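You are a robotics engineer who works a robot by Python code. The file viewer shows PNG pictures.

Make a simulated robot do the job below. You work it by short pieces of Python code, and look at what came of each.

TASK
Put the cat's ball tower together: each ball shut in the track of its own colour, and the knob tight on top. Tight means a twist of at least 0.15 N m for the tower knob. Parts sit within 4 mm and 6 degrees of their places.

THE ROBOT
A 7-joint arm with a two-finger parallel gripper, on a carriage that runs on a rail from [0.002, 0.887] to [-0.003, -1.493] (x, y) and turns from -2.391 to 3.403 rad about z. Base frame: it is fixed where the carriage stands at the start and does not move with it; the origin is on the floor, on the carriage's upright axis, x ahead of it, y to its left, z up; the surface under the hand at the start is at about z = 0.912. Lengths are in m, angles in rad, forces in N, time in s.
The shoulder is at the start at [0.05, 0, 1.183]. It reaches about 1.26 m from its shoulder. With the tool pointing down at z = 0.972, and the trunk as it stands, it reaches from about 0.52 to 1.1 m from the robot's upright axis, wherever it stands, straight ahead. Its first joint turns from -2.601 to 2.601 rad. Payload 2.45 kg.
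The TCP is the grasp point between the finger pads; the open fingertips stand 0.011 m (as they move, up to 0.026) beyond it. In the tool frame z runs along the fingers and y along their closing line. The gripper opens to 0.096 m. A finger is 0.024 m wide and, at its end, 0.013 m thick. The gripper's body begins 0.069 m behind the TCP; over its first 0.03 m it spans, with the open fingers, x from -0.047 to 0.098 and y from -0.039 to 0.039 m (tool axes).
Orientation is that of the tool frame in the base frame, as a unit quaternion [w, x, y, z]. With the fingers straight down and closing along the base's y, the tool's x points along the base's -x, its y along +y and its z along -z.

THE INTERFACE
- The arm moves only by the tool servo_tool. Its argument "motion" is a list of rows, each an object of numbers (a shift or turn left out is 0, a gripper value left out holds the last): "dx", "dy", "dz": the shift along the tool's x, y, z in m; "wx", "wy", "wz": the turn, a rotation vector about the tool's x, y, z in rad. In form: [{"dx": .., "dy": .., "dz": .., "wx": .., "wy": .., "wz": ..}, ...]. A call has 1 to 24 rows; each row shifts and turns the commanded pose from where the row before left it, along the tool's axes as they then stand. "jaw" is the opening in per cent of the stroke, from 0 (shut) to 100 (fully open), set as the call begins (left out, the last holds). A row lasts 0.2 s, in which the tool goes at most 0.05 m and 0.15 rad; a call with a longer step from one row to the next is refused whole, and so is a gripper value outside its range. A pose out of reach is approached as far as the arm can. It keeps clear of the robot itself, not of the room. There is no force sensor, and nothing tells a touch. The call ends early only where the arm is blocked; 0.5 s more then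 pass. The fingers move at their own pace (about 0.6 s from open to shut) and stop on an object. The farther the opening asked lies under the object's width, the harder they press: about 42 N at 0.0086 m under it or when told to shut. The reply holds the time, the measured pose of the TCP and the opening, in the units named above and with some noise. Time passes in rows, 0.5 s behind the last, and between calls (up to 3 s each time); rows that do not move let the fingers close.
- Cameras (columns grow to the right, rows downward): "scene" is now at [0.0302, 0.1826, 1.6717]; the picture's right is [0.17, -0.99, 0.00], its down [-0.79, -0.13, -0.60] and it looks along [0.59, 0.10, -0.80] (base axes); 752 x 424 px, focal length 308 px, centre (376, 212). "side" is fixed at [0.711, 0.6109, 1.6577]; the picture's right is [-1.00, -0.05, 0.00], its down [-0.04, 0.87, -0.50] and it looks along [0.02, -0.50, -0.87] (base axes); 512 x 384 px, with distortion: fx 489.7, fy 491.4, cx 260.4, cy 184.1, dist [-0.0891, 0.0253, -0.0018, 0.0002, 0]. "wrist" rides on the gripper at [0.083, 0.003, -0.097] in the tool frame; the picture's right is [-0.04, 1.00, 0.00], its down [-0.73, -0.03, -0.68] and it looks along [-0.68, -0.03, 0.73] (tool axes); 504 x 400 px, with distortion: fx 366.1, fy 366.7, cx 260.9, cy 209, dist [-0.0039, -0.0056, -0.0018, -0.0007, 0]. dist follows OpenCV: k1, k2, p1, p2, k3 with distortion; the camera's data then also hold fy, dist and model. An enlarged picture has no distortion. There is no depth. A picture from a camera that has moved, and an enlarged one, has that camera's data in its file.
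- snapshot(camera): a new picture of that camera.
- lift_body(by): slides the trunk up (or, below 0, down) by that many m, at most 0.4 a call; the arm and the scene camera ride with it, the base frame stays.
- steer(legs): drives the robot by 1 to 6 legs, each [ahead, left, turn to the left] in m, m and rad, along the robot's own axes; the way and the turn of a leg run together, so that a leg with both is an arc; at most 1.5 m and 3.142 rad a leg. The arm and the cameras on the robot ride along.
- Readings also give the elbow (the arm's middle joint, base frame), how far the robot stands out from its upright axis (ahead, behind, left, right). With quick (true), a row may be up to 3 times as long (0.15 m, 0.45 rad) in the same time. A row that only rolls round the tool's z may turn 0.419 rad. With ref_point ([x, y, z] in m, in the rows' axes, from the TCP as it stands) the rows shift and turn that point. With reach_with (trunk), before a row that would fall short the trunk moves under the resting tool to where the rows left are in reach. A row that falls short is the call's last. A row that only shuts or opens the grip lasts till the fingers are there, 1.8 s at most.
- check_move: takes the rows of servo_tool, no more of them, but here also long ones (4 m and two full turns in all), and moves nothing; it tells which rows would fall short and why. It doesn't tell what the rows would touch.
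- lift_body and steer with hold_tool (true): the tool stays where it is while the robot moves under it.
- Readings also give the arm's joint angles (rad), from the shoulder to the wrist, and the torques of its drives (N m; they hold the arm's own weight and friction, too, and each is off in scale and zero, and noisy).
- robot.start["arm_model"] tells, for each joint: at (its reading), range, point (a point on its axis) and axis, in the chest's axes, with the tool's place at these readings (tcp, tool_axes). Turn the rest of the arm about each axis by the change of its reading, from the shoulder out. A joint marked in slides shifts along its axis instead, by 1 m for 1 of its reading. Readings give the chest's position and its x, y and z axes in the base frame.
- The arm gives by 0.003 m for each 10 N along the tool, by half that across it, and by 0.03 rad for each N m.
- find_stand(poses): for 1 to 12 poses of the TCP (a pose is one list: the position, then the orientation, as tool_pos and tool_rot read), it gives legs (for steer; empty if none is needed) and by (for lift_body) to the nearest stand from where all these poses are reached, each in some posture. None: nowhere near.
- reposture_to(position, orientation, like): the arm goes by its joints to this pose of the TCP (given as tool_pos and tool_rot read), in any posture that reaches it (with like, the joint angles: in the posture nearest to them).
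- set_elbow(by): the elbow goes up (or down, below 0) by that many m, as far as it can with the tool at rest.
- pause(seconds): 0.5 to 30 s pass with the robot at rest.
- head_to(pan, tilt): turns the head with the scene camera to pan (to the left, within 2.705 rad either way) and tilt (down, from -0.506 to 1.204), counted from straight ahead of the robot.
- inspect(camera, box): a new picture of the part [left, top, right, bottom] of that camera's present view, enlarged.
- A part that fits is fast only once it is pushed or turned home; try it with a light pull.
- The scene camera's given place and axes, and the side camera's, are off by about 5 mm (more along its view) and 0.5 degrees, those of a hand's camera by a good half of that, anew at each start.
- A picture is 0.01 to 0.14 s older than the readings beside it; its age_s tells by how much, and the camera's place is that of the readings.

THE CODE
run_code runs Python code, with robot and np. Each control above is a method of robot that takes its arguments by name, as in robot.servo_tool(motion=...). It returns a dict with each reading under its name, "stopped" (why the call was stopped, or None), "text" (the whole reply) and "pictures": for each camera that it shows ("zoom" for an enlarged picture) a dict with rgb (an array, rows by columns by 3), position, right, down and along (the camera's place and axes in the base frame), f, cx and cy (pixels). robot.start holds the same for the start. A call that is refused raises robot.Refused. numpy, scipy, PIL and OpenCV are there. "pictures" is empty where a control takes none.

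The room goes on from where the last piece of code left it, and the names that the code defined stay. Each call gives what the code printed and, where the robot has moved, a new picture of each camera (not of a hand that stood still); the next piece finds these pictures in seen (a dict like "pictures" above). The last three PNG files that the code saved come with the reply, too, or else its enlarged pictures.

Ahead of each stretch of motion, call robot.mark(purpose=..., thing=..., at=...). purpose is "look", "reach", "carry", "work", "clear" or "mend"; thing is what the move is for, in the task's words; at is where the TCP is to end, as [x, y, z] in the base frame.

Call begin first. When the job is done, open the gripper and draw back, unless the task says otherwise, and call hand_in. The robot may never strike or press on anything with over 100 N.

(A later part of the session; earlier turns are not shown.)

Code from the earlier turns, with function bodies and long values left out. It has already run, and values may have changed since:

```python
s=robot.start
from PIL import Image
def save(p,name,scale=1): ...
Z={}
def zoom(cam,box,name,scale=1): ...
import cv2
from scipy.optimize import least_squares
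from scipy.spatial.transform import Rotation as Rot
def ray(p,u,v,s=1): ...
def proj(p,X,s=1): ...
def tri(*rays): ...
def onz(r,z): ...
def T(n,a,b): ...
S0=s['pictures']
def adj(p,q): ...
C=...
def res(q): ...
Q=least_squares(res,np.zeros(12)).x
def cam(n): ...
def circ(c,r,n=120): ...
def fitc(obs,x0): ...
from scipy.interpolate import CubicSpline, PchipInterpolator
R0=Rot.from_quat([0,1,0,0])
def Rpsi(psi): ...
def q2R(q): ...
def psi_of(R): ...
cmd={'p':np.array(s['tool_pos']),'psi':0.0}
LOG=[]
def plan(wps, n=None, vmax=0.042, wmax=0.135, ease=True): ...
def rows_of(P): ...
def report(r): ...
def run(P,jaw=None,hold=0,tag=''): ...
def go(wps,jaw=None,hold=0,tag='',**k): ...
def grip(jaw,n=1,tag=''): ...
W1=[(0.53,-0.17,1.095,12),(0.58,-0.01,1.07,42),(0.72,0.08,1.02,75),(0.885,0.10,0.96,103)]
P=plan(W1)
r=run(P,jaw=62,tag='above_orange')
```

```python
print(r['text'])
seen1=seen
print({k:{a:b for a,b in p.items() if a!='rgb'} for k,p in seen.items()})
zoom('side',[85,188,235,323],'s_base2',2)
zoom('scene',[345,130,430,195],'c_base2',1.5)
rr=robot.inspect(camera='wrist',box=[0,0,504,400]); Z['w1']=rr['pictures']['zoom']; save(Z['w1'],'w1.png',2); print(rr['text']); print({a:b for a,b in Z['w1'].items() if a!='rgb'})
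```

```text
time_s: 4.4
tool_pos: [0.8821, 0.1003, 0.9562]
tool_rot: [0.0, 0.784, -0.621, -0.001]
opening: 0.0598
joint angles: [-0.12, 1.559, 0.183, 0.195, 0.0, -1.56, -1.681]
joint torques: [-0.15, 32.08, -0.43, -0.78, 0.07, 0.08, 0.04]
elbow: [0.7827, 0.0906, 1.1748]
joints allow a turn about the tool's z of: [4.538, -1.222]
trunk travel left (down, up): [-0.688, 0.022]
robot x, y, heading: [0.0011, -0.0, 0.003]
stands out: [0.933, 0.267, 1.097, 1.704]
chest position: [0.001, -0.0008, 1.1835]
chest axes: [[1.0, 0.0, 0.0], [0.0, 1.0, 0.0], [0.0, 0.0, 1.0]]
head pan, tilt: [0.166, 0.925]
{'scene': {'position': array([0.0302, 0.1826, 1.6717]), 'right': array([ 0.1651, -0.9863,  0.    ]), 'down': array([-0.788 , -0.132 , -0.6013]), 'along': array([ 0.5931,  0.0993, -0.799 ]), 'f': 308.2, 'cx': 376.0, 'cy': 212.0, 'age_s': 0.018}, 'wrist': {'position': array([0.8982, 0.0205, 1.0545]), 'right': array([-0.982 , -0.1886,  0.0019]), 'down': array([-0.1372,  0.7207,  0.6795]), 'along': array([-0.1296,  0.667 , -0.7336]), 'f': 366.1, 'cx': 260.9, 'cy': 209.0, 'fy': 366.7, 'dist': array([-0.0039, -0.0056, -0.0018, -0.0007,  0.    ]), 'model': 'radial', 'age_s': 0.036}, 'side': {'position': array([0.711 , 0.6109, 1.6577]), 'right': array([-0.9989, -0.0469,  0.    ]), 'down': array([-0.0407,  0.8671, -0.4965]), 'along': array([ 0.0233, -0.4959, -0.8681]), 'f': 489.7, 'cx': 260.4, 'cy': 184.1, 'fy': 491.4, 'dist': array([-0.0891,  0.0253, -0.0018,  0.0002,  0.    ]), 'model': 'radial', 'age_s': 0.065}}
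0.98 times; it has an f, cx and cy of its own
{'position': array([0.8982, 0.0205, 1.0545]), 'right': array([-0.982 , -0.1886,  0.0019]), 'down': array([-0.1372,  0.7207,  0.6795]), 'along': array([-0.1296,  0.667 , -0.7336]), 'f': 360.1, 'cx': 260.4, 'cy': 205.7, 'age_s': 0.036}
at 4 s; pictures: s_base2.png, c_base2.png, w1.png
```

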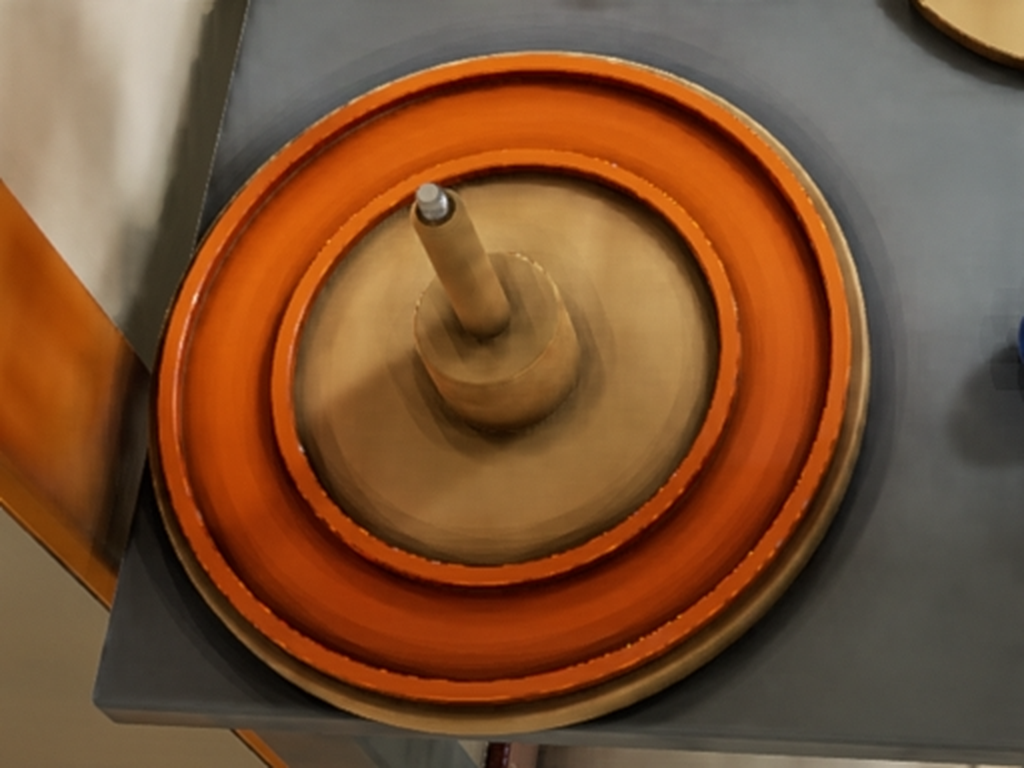

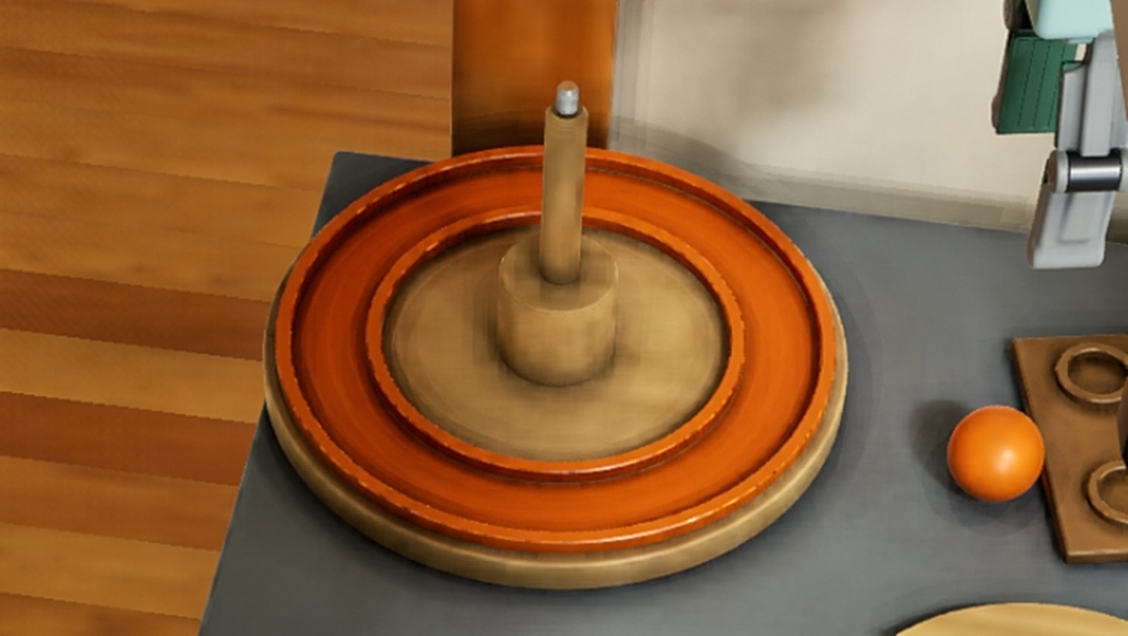

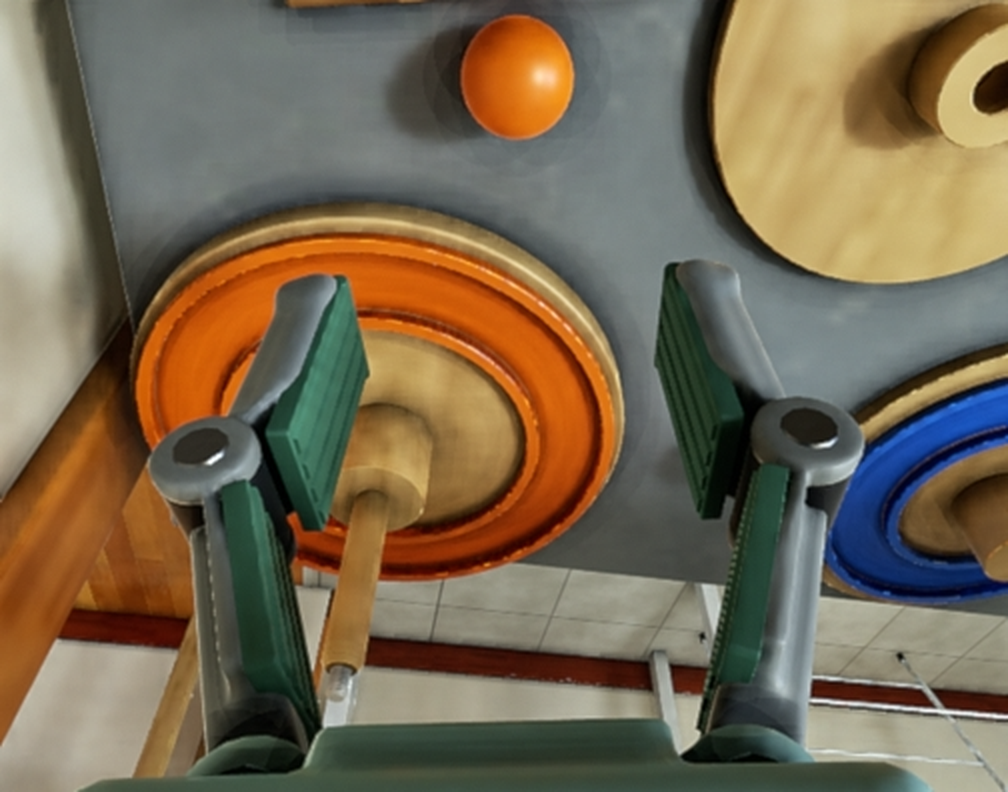

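```python
rr=robot.snapshot(camera='wrist'); print(rr['text']); print(rr.keys()); print({a:b for a,b in rr['pictures']['wrist'].items() if a!='rgb'})
T2=lambda n,a,b: print(n,tri(ray(cam(a[0]),a[1],a[2],2),ray(cam(b[0]),b[1],b[2],1.5)))
T2('stud',('s_base2',428,192),('c_base2',568,88))
T2('post',('s_base2',435,207),('c_base2',566,110))
zoom('wrist',[130,290,230,380],'w1_stud',2)
zoom('wrist',[210,0,310,80],'w1_ball',2)
zoom('side',[115,60,235,190],'s_hand1',2)
```

```text
taken
dict_keys(['stopped', 'text', 'taken', 'pictures'])
{'position': array([0.8982, 0.0205, 1.0545]), 'right': array([-0.982 , -0.1886,  0.0019]), 'down': array([-0.1372,  0.7207,  0.6795]), 'along': array([-0.1296,  0.667 , -0.7336]), 'f': 366.1, 'cx': 260.9, 'cy': 209.0, 'fy': 366.7, 'dist': array([-0.0039, -0.0056, -0.0018, -0.0007,  0.    ]), 'model': 'radial', 'age_s': 0.036}
stud (array([0.9175, 0.2811, 0.9313]), [4.038156252843755e-05, 4.0381562528398176e-05])
post (array([0.9175, 0.2813, 0.921 ]), [0.00023867733813840372, 0.0002386773381385228])
at 4 s; pictures: w1_stud.png, w1_ball.png, s_hand1.png
```

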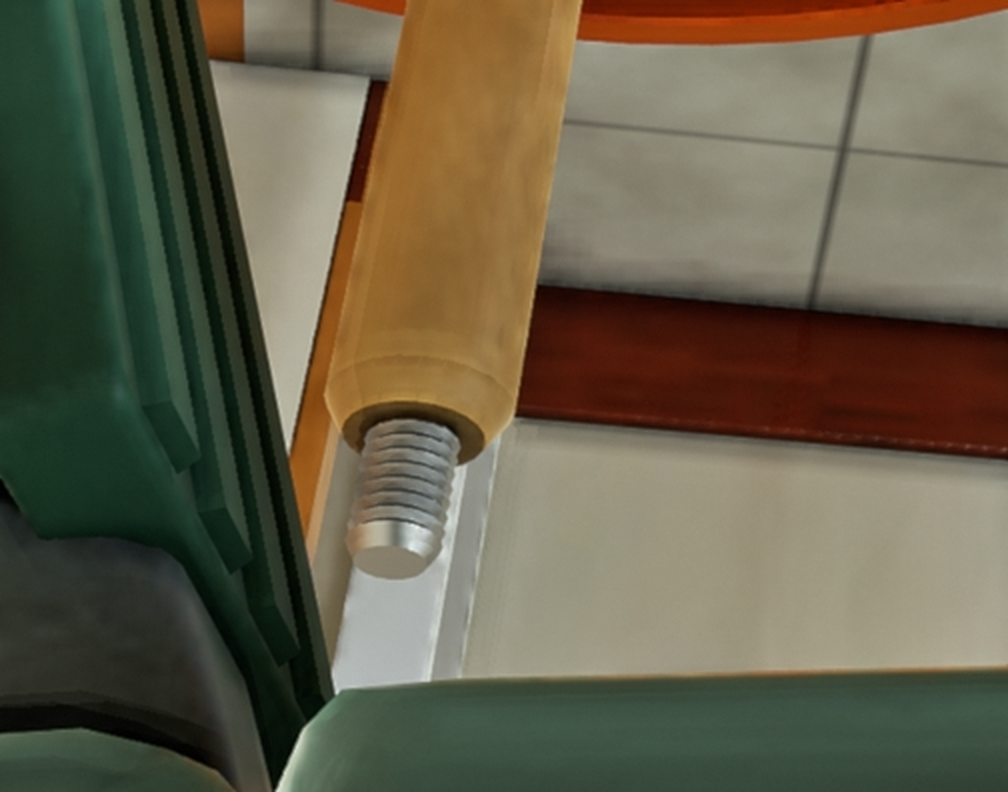

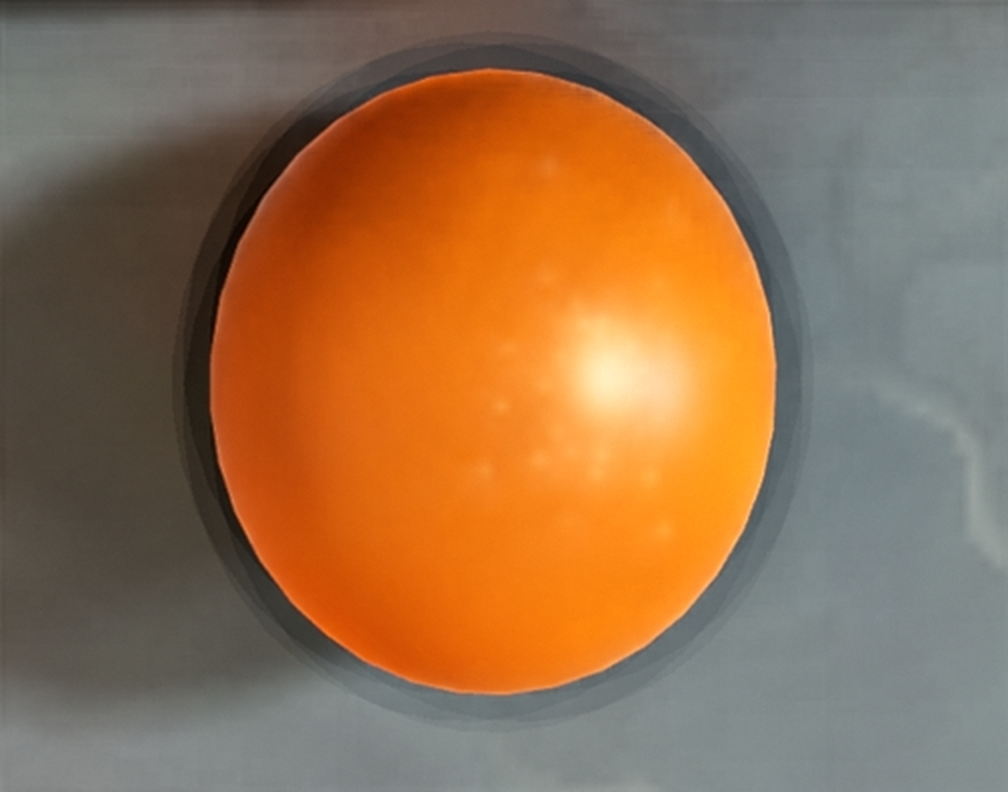

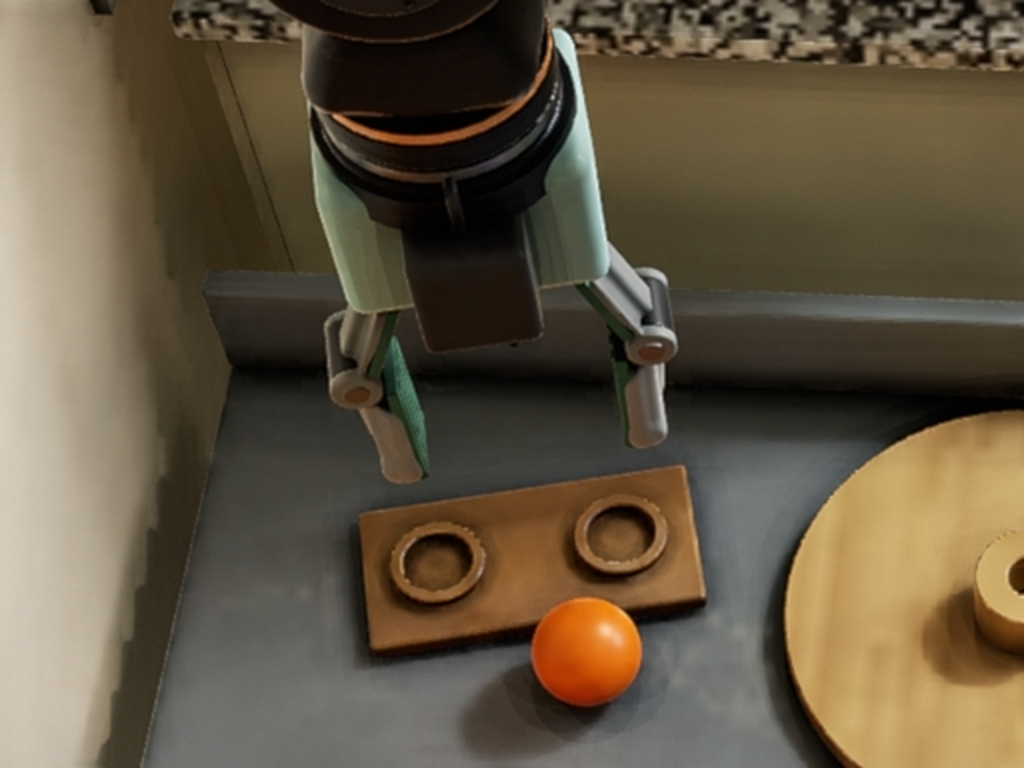

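```python
from scipy.ndimage import map_coordinates, gaussian_filter
# nominal wrist mount (tool frame), from the start picture
def camR(p): return np.c_[p['right'],p['down'],p['along']]
Rm=R0.inv().as_matrix()@camR(S0['wrist']); tm=np.array([0.083,0.003,-0.097])
print(Rm, R0.inv().apply(S0['wrist']['position']-np.array(s['tool_pos'])))
def toolpose(p):
    Rt=camR(p)@np.linalg.inv(Rm); Rt=Rot.from_matrix(Rt).as_matrix(); return np.array(p['position'])-Rt@tm,Rt
print(toolpose(Z['w1'])[0],psi_of(Rot.from_matrix(toolpose(Z['w1'])[1])))
def sphere_pts(p,col,roi=None):
    im=np.asarray(p['rgb']).astype('uint8'); h=cv2.cvtColor(im,cv2.COLOR_RGB2HSV)
    if col=='orange': m=(h[...,0]<22)&(h[...,1]>190)&(h[...,2]>95)
    elif col=='blue': m=(h[...,0]>100)&(h[...,0]<125)&(h[...,1]>130)&(h[...,2]>45)
    elif col=='green': m=(h[...,0]>45)&(h[...,0]<75)&(h[...,1]>120)&(h[...,2]>25)
    cs,_=cv2.findContours(m.astype('uint8'),cv2.RETR_EXTERNAL,cv2.CHAIN_APPROX_NONE)
    if roi is not None: cs=[c for c in cs if cv2.pointPolygonTest(cv2.convexHull(c),roi,False)>0]
    c=max(cs,key=cv2.contourArea)[:,0,:].astype(float); return c
def cone(p,pts):
    D=np.array([ray(p,u,v)[1] for u,v in pts]); 
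    def f(x):
        a=x[:3]/np.linalg.norm(x[:3]); return np.r_[(np.arccos(np.clip(D@a,-1,1))-x[3])*p['f'],(np.linalg.norm(x[:3])-1)*10]
    a=D.mean(0);a/=np.linalg.norm(a)
    o=least_squares(f,np.r_[a,np.arccos(D@a).mean()],loss='soft_l1',f_scale=.7); a=o.x[:3]/np.linalg.norm(o.x[:3])
    uv=proj(p,p['position']+a)[0]; return uv,o.x[3]+0.5/p['f'],np.median(np.abs(o.fun))
for n,roi in (('w1_ball',(246,190)),('s_hold',(313,267)),('s_hand1',(293,326)),('c_base',(631,269)),('c_base2',(663,302))):
    uv,al,e=cone(Z[n],sphere_pts(Z[n],'orange',roi)); d=np.linalg.norm(np.array([.885,.1006,.8])-Z[n]['position']); print(n,uv,al,e,'r',d*np.sin(al), onz(ray(Z[n] if n[0]=='w' else cam(n),*uv),0.8))
print(tri(ray(Z['w1_stud'],391,562,2),ray(cam('s_base2'),428,192,2),ray(cam('c_base2'),568,88,1.5)))
```

```text
[[-0.0394 -0.7338 -0.6782]
 [ 0.9992 -0.0274 -0.0284]
 [ 0.0023 -0.6788  0.7343]] [ 0.0841  0.0056 -0.0974]
[0.8818 0.102  0.9576] 103.13313917458369
w1_ball [245.7065 195.5301] 0.06986062439228193 0.49607734725702163 r 0.018646961954198318 [0.8834 0.102  0.8   ]
s_hold [312.5232 266.5865] 0.01855258342419056 0.46423347331645914 r 0.01879417570638791 [0.8853 0.1005 0.8   ]
s_hand1 [292.2915 325.3351] 0.018404889058503283 0.44488308140203636 r 0.01864457502236734 [0.8856 0.1005 0.8   ]
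c_base [631.589  269.4755] 0.01518147727710475 0.6671984013139189 r 0.01857578229293594 [0.8847 0.1003 0.8   ]
c_base2 [664.4396 302.105 ] 0.015255438933497581 0.6142574930861914 r 0.01866627344062386 [0.8847 0.1002 0.8   ]
(array([0.9164, 0.2815, 0.9329]), [0.0005923227525716444, 0.0007738160537488122, 0.0007665214276929658])
at 4 s; pictures: none, as the robot has not moved
```

```python
def wcam_tool(p):
    q=dict(p); q['position']=tm; q['right'],q['down'],q['along']=Rm[:,0],Rm[:,1],Rm[:,2]; return q
wt=wcam_tool(Z['w1'])
for (a,b) in (((346,279),(667,265)),((369,374),(654,362)),((288,431),(737,425)),((323,529),(705,518))):
    out=[]
    for (u,v),y in ((a,-.0299),(b,.0299)):
        o,d=ray(wt,u,v,2); out.append(o+d*(y-o[1])/d[1])
    print(out)
robot.mark(purpose='reach',thing='orange ball',at=[0.884,0.102,0.818])
r=go([(0.886,0.102,0.821,103)],vmax=0.03,tag='at_orange')
```

```text
[array([ 0.0172, -0.0299,  0.009 ]), array([0.0025, 0.0299, 0.034 ])]
[array([-0.0042, -0.0299,  0.0093]), array([-0.0253,  0.0299,  0.0364])]
[array([ 0.0191, -0.0299, -0.0303]), array([ 0.013 ,  0.0299, -0.0251])]
[array([-0.001 , -0.0299, -0.0304]), array([-0.0133,  0.0299, -0.0202])]
t 6.2 pos [0.8845, 0.1024, 0.8207] err mm [-1.5  0.4 -0.3] psi 103.0 roterr [-0.0016  0.0012 -0.0003] open 0.0598 stopped None
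   q [-0.122, 1.398, 0.192, 0.202, 0.0, -1.4, -1.677] tau [-0.65, 31.67, -6.49, -4.37, 0.06, 0.07, 0.03] chest [0.001, -0.0008, 1.1835]
at 6 s; pictures: scene, wrist, side
```

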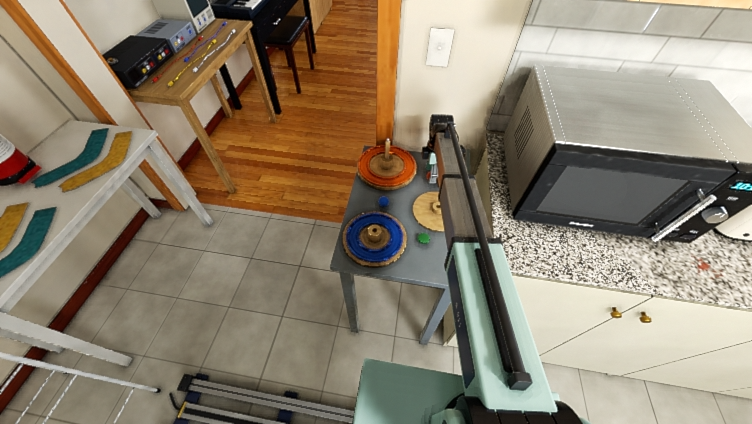

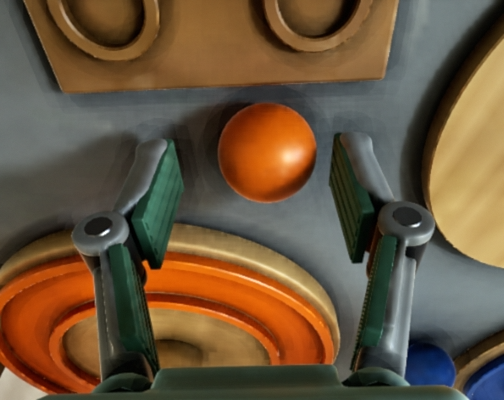

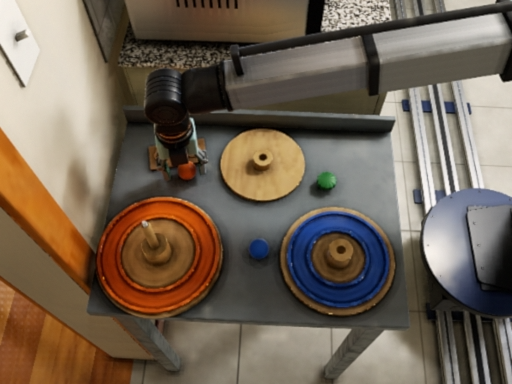

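```python
zoom('wrist',[200,85,340,215],'w2_ball',2)
zoom('wrist',[120,120,260,280],'w2_L',2)
zoom('wrist',[280,120,420,280],'w2_R',2)
rr=robot.inspect(camera='wrist',box=[0,0,504,400]); Z['w2']=rr['pictures']['zoom']
uv,al,e=cone(Z['w2_ball'],sphere_pts(Z['w2_ball'],'orange',(250,200))); o,d=ray(Z['w2_ball'],*uv); print(uv,al,e,o+d*0.0187/np.sin(al))
o,d=ray(wcam_tool(Z['w2_ball']),*uv); print('tool',o+d*0.0187/np.sin(al))
print(toolpose(Z['w2'])[0])
print(tri(ray(Z['w2_ball'],*uv),ray(Z['w1_ball'],245.7,195.5)))
```

```text
[242.5923 207.2903] 0.12871798996954195 2.2509265302878676 [0.8825 0.1012 0.7963]
tool [0.0013 0.0019 0.0236]
[0.8842 0.1029 0.8199]
(array([0.8824, 0.1046, 0.7914]), [0.0005803682098061678, 0.0005803682098064581])
at 6 s; pictures: w2_ball.png, w2_L.png, w2_R.png
```

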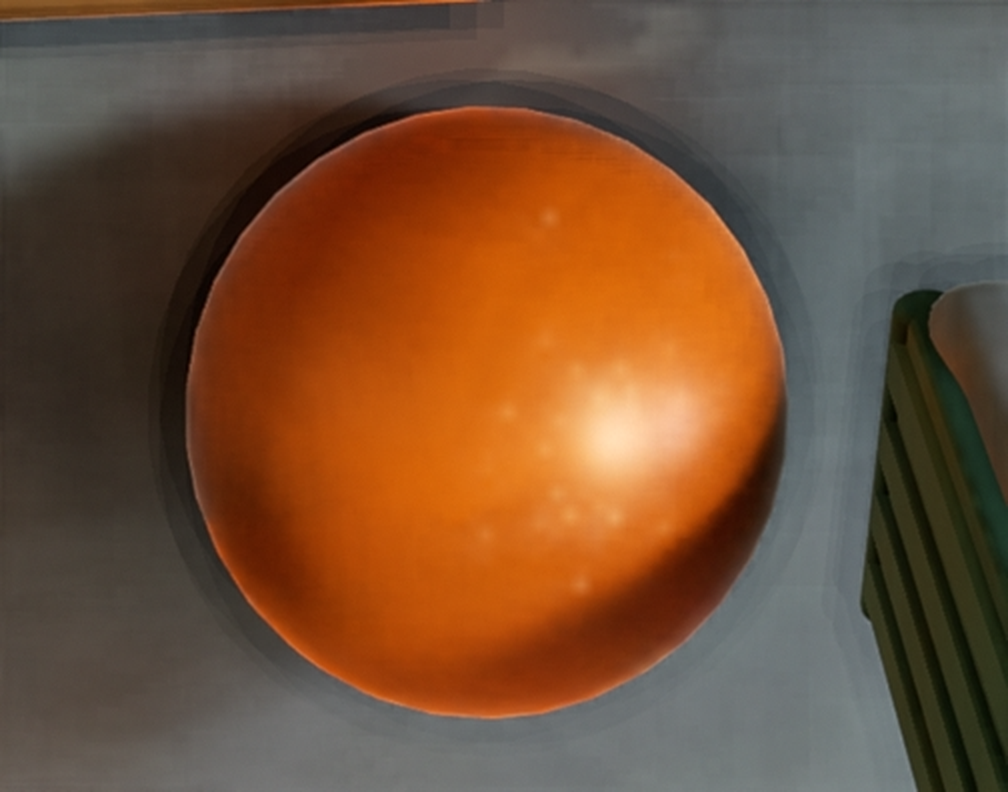

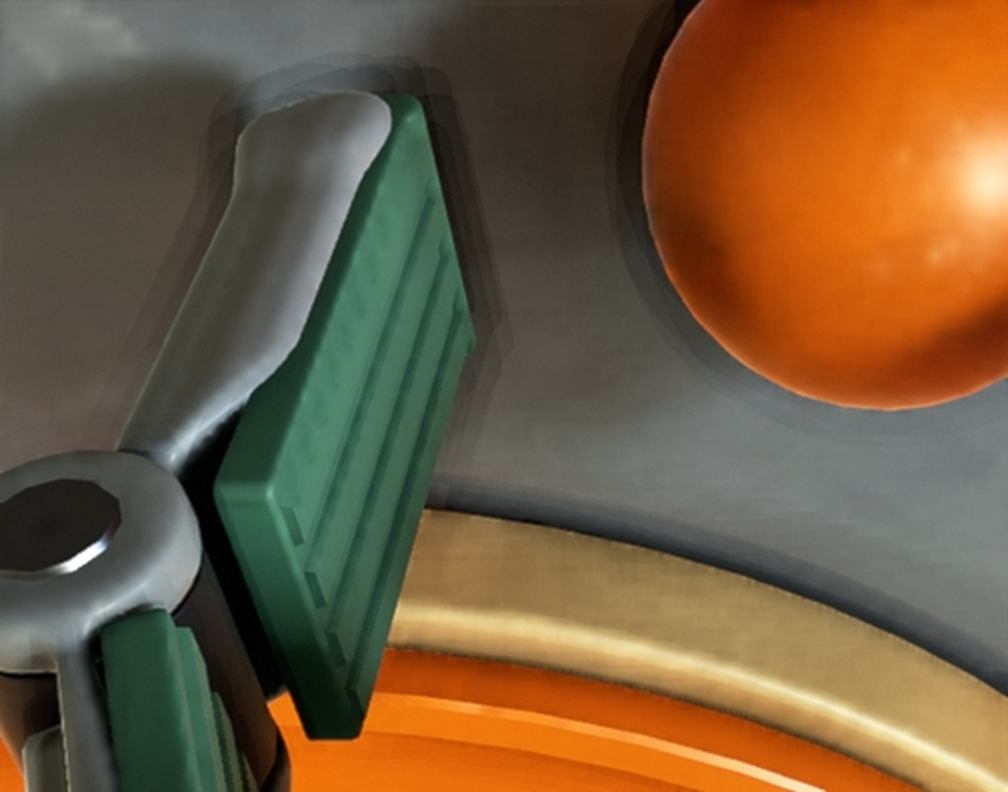

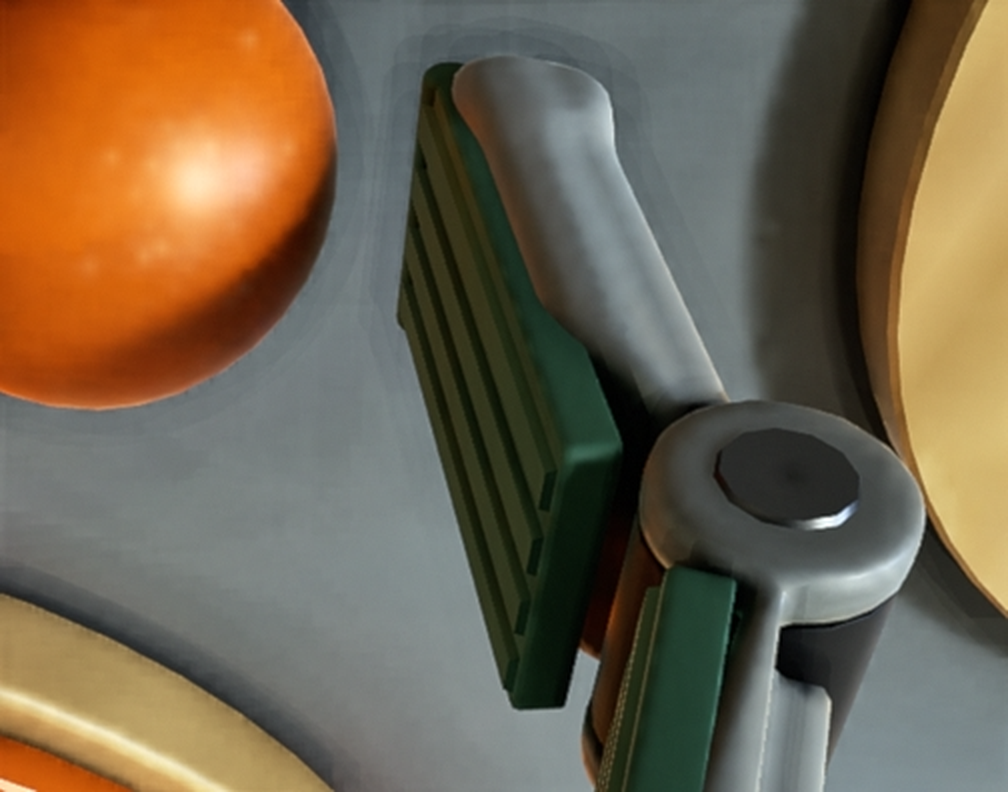

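```python
def sc(n): return 1.5 if n[0]=='c' else 2
def un(pts,s_): return (np.array(pts,float)+.5)/s_-.5
def refine(p,pts,nrm,w=4,sig=0.8):
    im=gaussian_filter(np.asarray(p['rgb']).astype(float),(sig,sig,0)); t=np.arange(-w,w+.01,.25); out=[]
    for a,n in zip(pts,nrm):
        L=a[None]+t[:,None]*n[None]
        if L.min()<2 or L[:,0].max()>im.shape[1]-3 or L[:,1].max()>im.shape[0]-3: continue
        v=np.stack([map_coordinates(im[...,c],[L[:,1],L[:,0]],order=1) for c in range(3)],1)
        g=np.linalg.norm(v[4:]-v[:-4],axis=1); i=np.argmax(g)
        if g[i]<5 or i==0 or i==len(g)-1: continue
        out.append(a+n*t[i+2])
    return np.array(out)
def ell_refine(n,pts,w=4,arc=None,N=60):
    # pts: rough points (in the saved picture) on an ellipse -> edge points
    p=Z[n]; pts=un(pts,sc(n))
    for it in range(2):
        (cx,cy),(a,b),an=cv2.fitEllipse(pts.astype('float32')); an=np.radians(an); t=np.linspace(0,2*np.pi,N,endpoint=False)
        Rr=np.array([[np.cos(an),-np.sin(an)],[np.sin(an),np.cos(an)]])
        E=np.c_[a/2*np.cos(t),b/2*np.sin(t)]@Rr.T+[cx,cy]; Nn=np.c_[b*np.cos(t),a*np.sin(t)]@Rr.T; Nn/=np.linalg.norm(Nn,axis=1)[:,None]
        pts=refine(p,E,Nn,w if it==0 else 3)
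    return pts
def ballobs(n,box):
    l,t,r_,b=box; cx,cy=(l+r_)/2,(t+b)/2; a=np.linspace(0,2*np.pi,8,endpoint=False)
    pts=ell_refine(n,np.c_[cx+(r_-l)/2*np.cos(a),cy+(b-t)/2*np.sin(a)],w=6)
    uv,al,e=cone(Z[n],pts); return uv,al-0.5/Z[n]['f'],e
class BA:
    def __init__(s): s.par={};s.pri={};s.obs=[];s.pose={}
    def add(s,k,v,sig=None):
        s.par[k]=np.atleast_1d(np.array(v,float))
        if sig is not None: s.pri[k]=(s.par[k].copy(),np.broadcast_to(np.array(sig,float),s.par[k].shape))
    def stop(s,k,img,rd=None):
        p,R=toolpose(Z[img]); s.pose[k]=(p,R); s.add('d'+k,np.zeros(6),[.0007]*3+[.0012]*3)
    def tool(s,k,X):
        p,R=s.pose[k]; d=X['d'+k]; return p+d[:3],Rot.from_rotvec(d[3:]).as_matrix()@R
    def wt(s,n,X): return adj(wcam_tool(Z[n]),X['wrist'])
    def cam(s,n,X=None):
        X=X or s.par
        if n[0]=='s': return adj(Z[n],X['side'])
        if n[0]=='c': return adj(Z[n],X['scene'])
        p,R=s.tool(n.split('_')[0],X); q=s.wt(n,X); q['position']=p+R@q['position']
        for k in('right','down','along'): q[k]=R@q[k]
        return q
    def point(s,n,fn,uv,sig=1.0,scaled=True,tool=False):
        uv=un(uv,sc(n)) if scaled else np.array(uv)
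        s.obs.append(('pt '+n,lambda X:(proj(s.wt(n,X) if tool else s.cam(n,X),fn(X))[0]-uv)/sig))
    def sphere(s,n,fn,box,sig=.6,tool=False):
        uv,al,e=ballobs(n,box); s.point(n,fn,uv,sig,False,tool)
        s.obs.append(('rad '+n,lambda X:np.atleast_1d((np.arcsin(X['rb'][0]/np.linalg.norm(fn(X)-(s.wt(n,X) if tool else s.cam(n,X))['position']))-al)*Z[n]['f']/.4)))
    def circle(s,n,fn,pts,sig=1.0,scaled=True,tool=False):
        pts=un(pts,sc(n)) if scaled else np.array(pts); k=max(1,np.sqrt(len(pts)/6))
        def f(X):
            c,r_=fn(X); cm=s.wt(n,X) if tool else s.cam(n,X)
            D=cm['along'][None]+((pts[:,0]-cm['cx'])/cm['f'])[:,None]*cm['right']+((pts[:,1]-cm['cy'])/cm['f'])[:,None]*cm['down']
            Pp=cm['position']+D*((c[2]-cm['position'][2])/D[:,2])[:,None]; v=Pp[:,:2]-c[:2]; v/=np.linalg.norm(v,axis=1)[:,None]
            A=np.c_[c[:2]+r_*v,np.full(len(v),c[2])]; a=proj(cm,A); b=proj(cm,A+np.c_[-v[:,1],v[:,0],0*v[:,0]]*1e-4); t=b-a; t/=np.linalg.norm(t,axis=1)[:,None]
            return ((pts-a)[:,0]*t[:,1]-(pts-a)[:,1]*t[:,0])/sig/k
        s.obs.append(('circ '+n,f))
    def solve(s,show=True):
        ks=list(s.par); sz=np.cumsum([0]+[len(s.par[k]) for k in ks])
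        def U(x): return {k:x[sz[i]:sz[i+1]] for i,k in enumerate(ks)}
        def f(x):
            X=U(x); return np.concatenate([o(X) for _,o in s.obs]+[(X[k]-m)/g for k,(m,g) in s.pri.items()])
        o=least_squares(f,np.concatenate([s.par[k] for k in ks]),loss='soft_l1',f_scale=2,x_scale=1e-3,max_nfev=30)
        s.par=U(o.x); s.sd=U(np.sqrt(np.diag(np.linalg.pinv(o.jac.T@o.jac))))
        if show:
            for k in ks: print(k,s.par[k],'+-',np.round(s.sd[k]*1000,1))
            print([(n,np.round(np.abs(f_(s.par)).max(),1)) for n,f_ in s.obs if np.abs(f_(s.par)).max()>2])
B=BA()
B.add('side',Q[:6],None);B.pri['side']=(np.zeros(6),np.array([.005]*3+[.0087]*3))
B.add('scene',Q[6:],None);B.pri['scene']=(np.zeros(6),np.array([.005]*3+[.0087]*3))
B.add('wrist',np.zeros(6),[.003]*3+[.005]*3); B.add('rb',.0187,.001)
B.stop('w1','w1');B.stop('w2','w2')
G=lambda k:(lambda X:X[k])
for k,v in dict(ob=[.884,.101,.8],bb=[.73,.265,.8],stud=[.917,.281,.932],stud0=[.894,.262,.931],bh=[.58,.273,.8315],lh=[.731,.07,.8117],kn=[.5994,.11,.8],r1=[.944,.062,.794],r2=[.88,.047,.793]).items(): B.add(k,v)
B.sphere('w1_ball',G('ob'),(210,68,776,694));B.sphere('w2_ball',G('ob'),(186,106,787,718));B.sphere('s_hold',G('ob'),(517,426,738,646));B.sphere('c_base2',G('ob'),(947,405,1045,502))
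B.point('w1_stud',G('stud'),(391,562));B.point('s_base2',G('stud'),(428,192));B.point('c_base2',G('stud'),(568,88))
for k,i in (('stud0',0),('bh',3),('lh',4),('kn',5),('bb',7),('r1',9),('r2',10)):
    for n,u,v in C[i]: B.point(n,G(k),(u,v),.8)
B.add('pad',[.011,.0305,.022,-.016],[.001,.0005,.002,.004])
for n,sy,pts in (('w2_L',-1,[(418,100),(476,350),(271,490),(361,737)]),('w2_R',1,[(423,72),(398,322),(568,453),(513,706)])):
    for (sx,iz),uv in zip(((1,2),(-1,2),(1,3),(-1,3)),pts):
        B.point(n,(lambda sx,sy,iz:lambda X:np.array([sx*X['pad'][0],sy*X['pad'][1],X['pad'][iz]]))(sx,sy,iz),uv,2,tool=True)
B.solve()
p,R=B.tool('w2',B.par); print('ball in tool',R.T@(B.par['ob']-p))
zoom('wrist',[20,0,200,110],'w2_h1',2);zoom('wrist',[240,0,420,110],'w2_h2',2)
```

```text
side [-0.0019  0.0001 -0.0016  0.0049  0.0028 -0.0033] +- [3.3 3.6 3.7 4.2 4.  4.1]
scene [-0.002  -0.0012  0.0016 -0.0027  0.0044 -0.0044] +- [4.2 4.3 4.  4.1 3.8 4.2]
wrist [-0.0012  0.0021  0.0017 -0.0061  0.013   0.0009] +- [1.2 0.6 2.  3.7 5.2 3.5]
rb [0.019] +- [0.1]
dw1 [-0.     -0.0001 -0.0003 -0.0001 -0.      0.    ] +- [0.6 0.6 0.6 1.2 1.2 1.2]
dw2 [ 0.0001  0.0001  0.0003  0.     -0.     -0.    ] +- [0.6 0.6 0.6 1.2 1.2 1.2]
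ob [0.8802 0.0994 0.7956] +- [0.7 1.4 2.3]
bb [0.7252 0.2645 0.7967] +- [1.3 1.8 2.4]
stud [0.9135 0.28   0.9279] +- [0.8 1.7 2.1]
stud0 [0.8899 0.2611 0.9277] +- [1.  1.6 2.2]
bh [0.5754 0.273  0.8287] +- [1.6 2.1 2.5]
lh [0.7256 0.0688 0.8081] +- [1.  1.6 2.5]
kn [0.594  0.1095 0.797 ] +- [1.3 1.9 2.5]
r1 [0.9392 0.0603 0.7893] +- [0.9 1.5 2.7]
r2 [0.875  0.0452 0.7891] +- [0.8 1.5 2.6]
pad [ 0.0115  0.0306  0.0221 -0.0196] +- [0.2 0.4 1.6 1.6]
[('pt w2_L', np.float64(2.3)), ('pt w2_L', np.float64(2.6)), ('pt w2_R', np.float64(4.5)), ('pt w2_R', np.float64(3.8)), ('pt w2_R', np.float64(2.6))]
ball in tool [0.0027 0.0047 0.0246]
at 6 s; pictures: w2_h1.png, w2_h2.png
```

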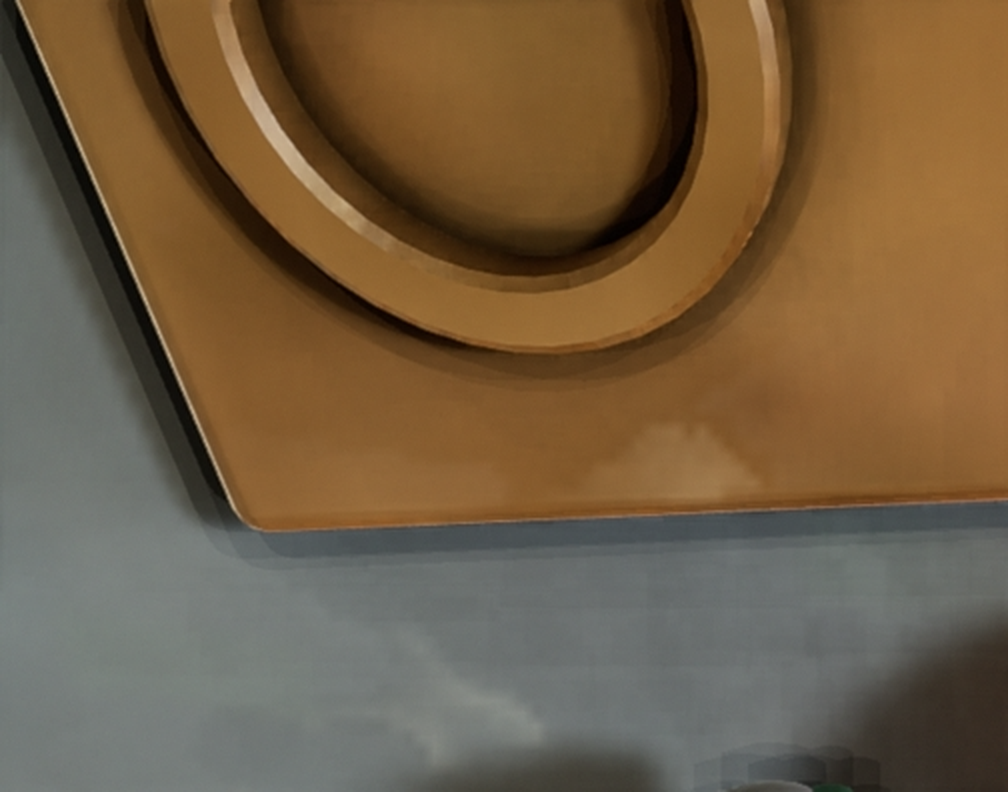

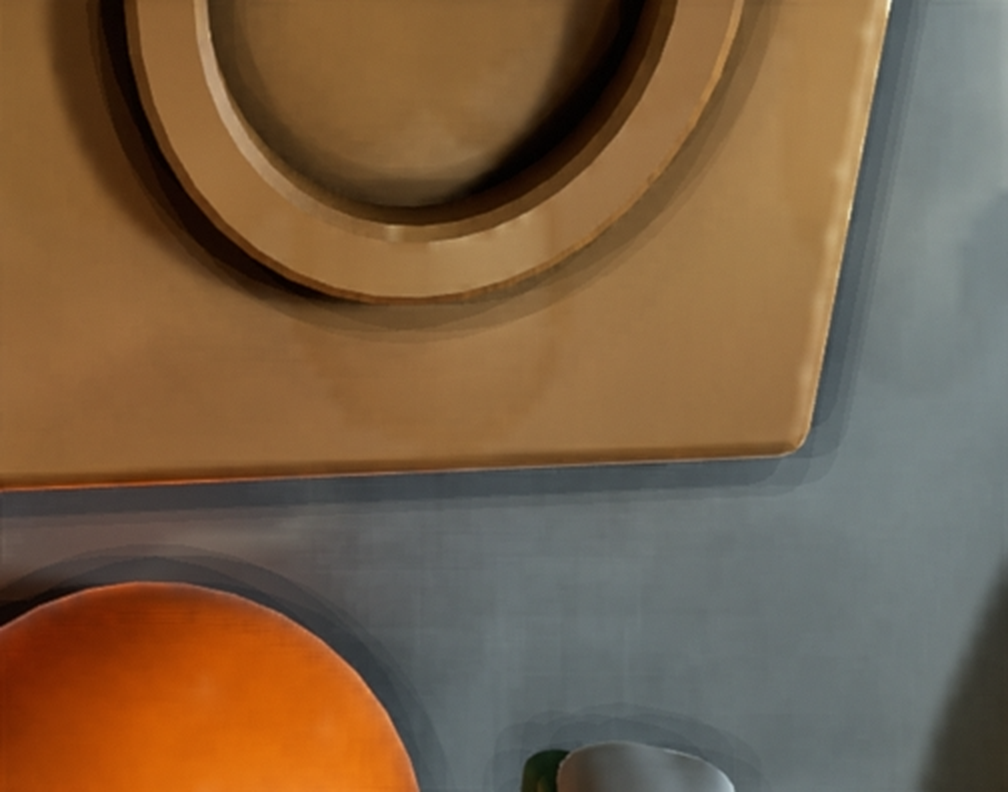

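```python
d=Rpsi(103).apply([0.002,0.0045,0.009])
r=go([np.r_[cmd['p']+d,103]],n=2,tag='orange_deep')
r=grip(31,1,'orange_grip')
zoom('wrist',[160,100,360,290],'w3_ball',2)
rr=robot.inspect(camera='wrist',box=[0,0,504,400]); Z['w3']=rr['pictures']['zoom']; print(toolpose(Z['w3'])[0])
```

```text
t 7.0 pos [0.882, 0.1005, 0.8113] err mm [-0.1  1.5 -0.7] psi 103.0 roterr [-0.0016  0.0012 -0.0003] open 0.0598 stopped None
   q [-0.12, 1.388, 0.19, 0.201, 0.0, -1.389, -1.679] tau [0.12, 31.42, -6.96, -4.79, 0.07, 0.06, -0.04] chest [0.001, -0.0008, 1.1835]
t 8.5 pos [0.881, 0.0995, 0.8103] err mm [-1.1  0.5 -1.7] psi 103.0 roterr [-0.0016  0.0012 -0.0003] open 0.037 stopped None
   q [-0.12, 1.388, 0.19, 0.201, 0.0, -1.388, -1.679] tau [-0.16, 31.79, -7.28, -4.86, 0.08, -0.04, 0.02] chest [0.001, -0.0008, 1.1835]
[0.8828 0.0995 0.81  ]
at 9 s; pictures: scene, wrist, side, w3_ball.png
```

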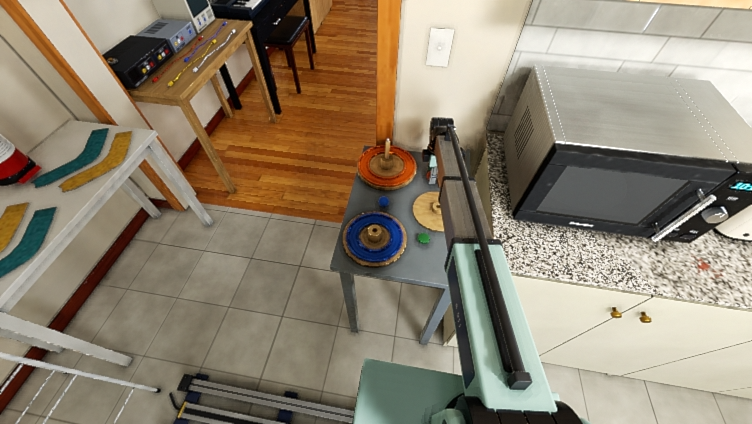

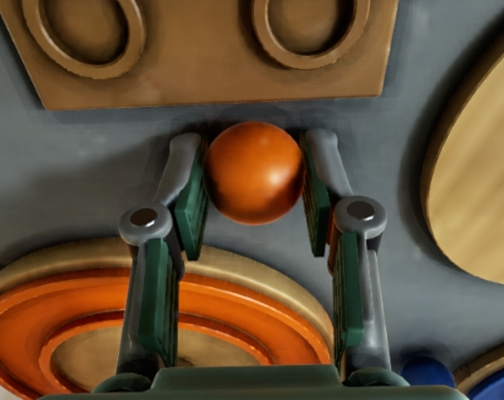

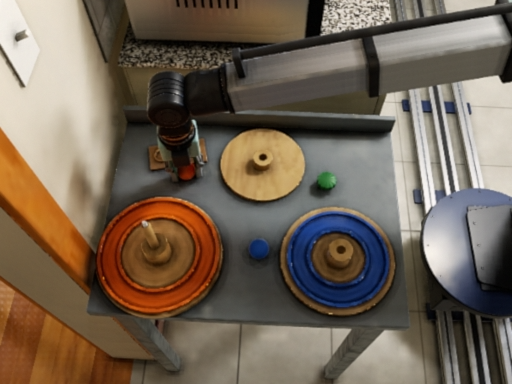

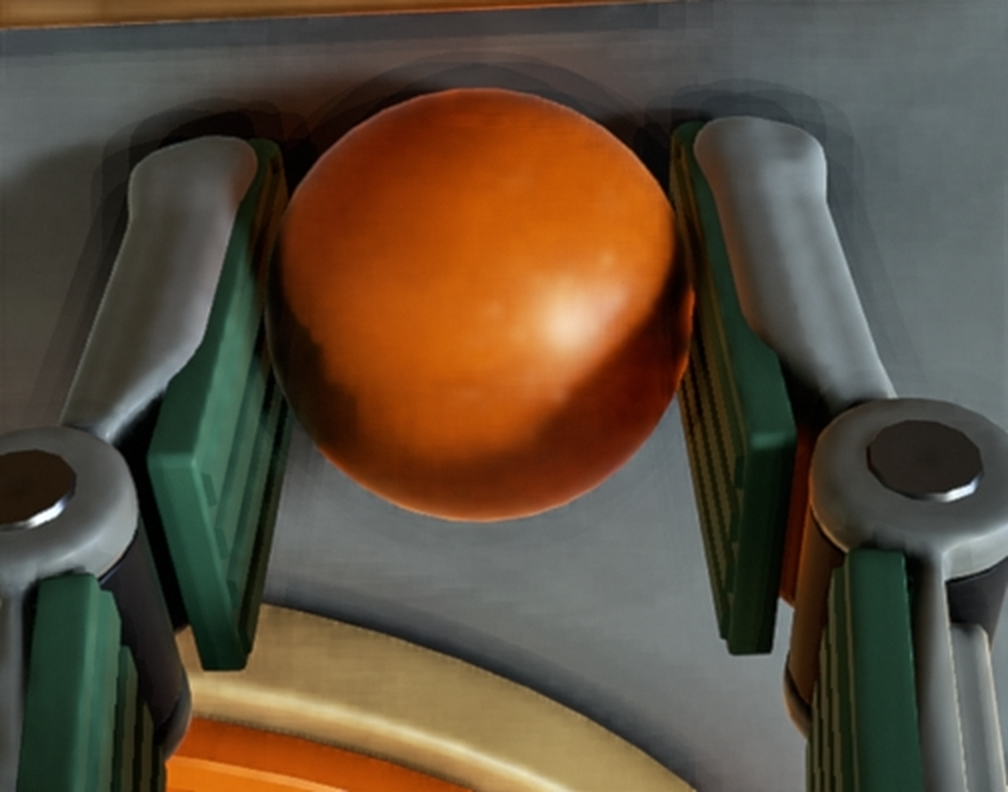

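```python
from PIL import ImageDraw
B.stop('w3','w3'); B.add('obt',[0,.016],None)
B.sphere('w3_ball',lambda X:np.array([X['obt'][0],0,X['obt'][1]]),(267,88,694,521),tool=True)
# holder corners
B.add('h1',[.957,.099,.785]);B.add('h2',[.842,.072,.785])
zoom('wrist',[0,40,140,150],'w3_h1',2);zoom('wrist',[310,40,450,150],'w3_h2',2)
def overlay(n,circles,name='ov.png',X=None,tool=False):
    s_=sc(n); im=Image.fromarray(np.asarray(Z[n]['rgb']).astype('uint8')); im=im.resize((int(im.width*s_),int(im.height*s_)),Image.LANCZOS); dr=ImageDraw.Draw(im)
    cm=B.wt(n,B.par) if tool else B.cam(n)
    for c,r_ in circles:
        for u,v in proj(cm,circ(c,r_,150),s_): dr.ellipse([u-1,v-1,u+1,v+1],fill=(0,255,255))
    im.save(name)
B.add('ow',[.800,.114,.110,.0748,.0708])
bc=lambda i:(lambda X:(np.r_[X['stud'][:2],X['ow'][0]],X['ow'][i]))
B.circle('s_base2',bc(1),[(160,400),(550,55),(850,360),(490,704)],1.2)
B.circle('s_base2',bc(2),[(540,70),(832,360),(490,681),(178,400)],1.2)
B.circle('s_base2',bc(3),[(272,385),(739,345),(530,149),(490,584)],1.2)
B.circle('s_base2',bc(4),[(293,385),(720,350),(530,165),(490,565)],1.2)
B.circle('c_base2',bc(1),[(277,335),(836,335),(550,147),(550,543)],1.2)
B.circle('c_base2',bc(4),[(383,335),(728,340),(555,459)],1.2)
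B.solve()
overlay('w1',[bc(i)(B.par) for i in (1,2,3,4)],'ov1.png');overlay('w3',[bc(i)(B.par) for i in (1,2,3,4)],'ov2.png');overlay('s_base2',[bc(i)(B.par) for i in (1,2,3,4)],'ov3.png')
```

```text
code15:64: RuntimeWarning: invalid value encountered in sqrt
  s.par=U(o.x); s.sd=U(np.sqrt(np.diag(np.linalg.pinv(o.jac.T@o.jac))))
side [-0.0013  0.0014 -0.0042  0.001   0.0023 -0.0048] +- [3.1 3.1 3.4 3.  3.2 3.4]
scene [-0.0032 -0.0011  0.0011 -0.0049  0.0027 -0.0036] +- [4.  3.7 3.7 3.  3.2 3.4]
wrist [-0.0004  0.0023  0.0006 -0.0072  0.0131  0.0006] +- [1.1 0.6 1.9 3.7 5.2 3.4]
rb [0.019] +- [0.1]
dw1 [ 0.0001 -0.0001 -0.0003 -0.0001 -0.0001  0.0001] +- [0.6 0.6 0.6 1.2 1.2 1.2]
dw2 [ 0.      0.0001  0.0004  0.      0.     -0.    ] +- [0.6 0.6 0.7 1.2 1.2 1.2]
ob [0.8801 0.0983 0.7971] +- [0.6 1.3 2.2]
bb [0.7256 0.2632 0.7969] +- [1.1 1.7 2.3]
stud [0.9134 0.2795 0.9286] +- [0.8 1.6 2. ]
stud0 [0.8899 0.2602 0.9284] +- [1.  1.5 2.1]
bh [0.576  0.2717 0.8282] +- [1.5 1.9 2.3]
lh [0.7259 0.0676 0.809 ] +- [1.  1.5 2.3]
kn [0.5945 0.1081 0.7973] +- [1.3 1.7 2.3]
r1 [0.9389 0.0593 0.7912] +- [0.9 1.4 2.5]
r2 [0.8749 0.0441 0.7907] +- [0.8 1.4 2.4]
pad [ 0.0116  0.0308  0.0222 -0.0199] +- [0.2 0.4 1.6 1.6]
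dw3 [ 0. -0.  0. -0. -0. -0.] +- [0.7 0.7 0.7 1.2 1.2 1.2]
obt [0.0014 0.0139] +- [1.2 2. ]
h1 [0.9569 0.1068 0.7896] +- [ 0. nan nan]
h2 [0.8041 0.0666 0.7912] +- [nan nan  0.]
ow [0.8008 0.1142 0.108  0.0771 0.0705] +- [2.3 0.5 0.6 0.5 0.4]
[('pt w2_L', np.float64(2.8)), ('pt w2_L', np.float64(3.0)), ('pt w2_R', np.float64(3.4)), ('pt w2_R', np.float64(2.8)), ('pt w2_R', np.float64(3.9)), ('pt w2_R', np.float64(2.6))]
at 9 s; pictures: ov1.png, ov2.png, ov3.png
```

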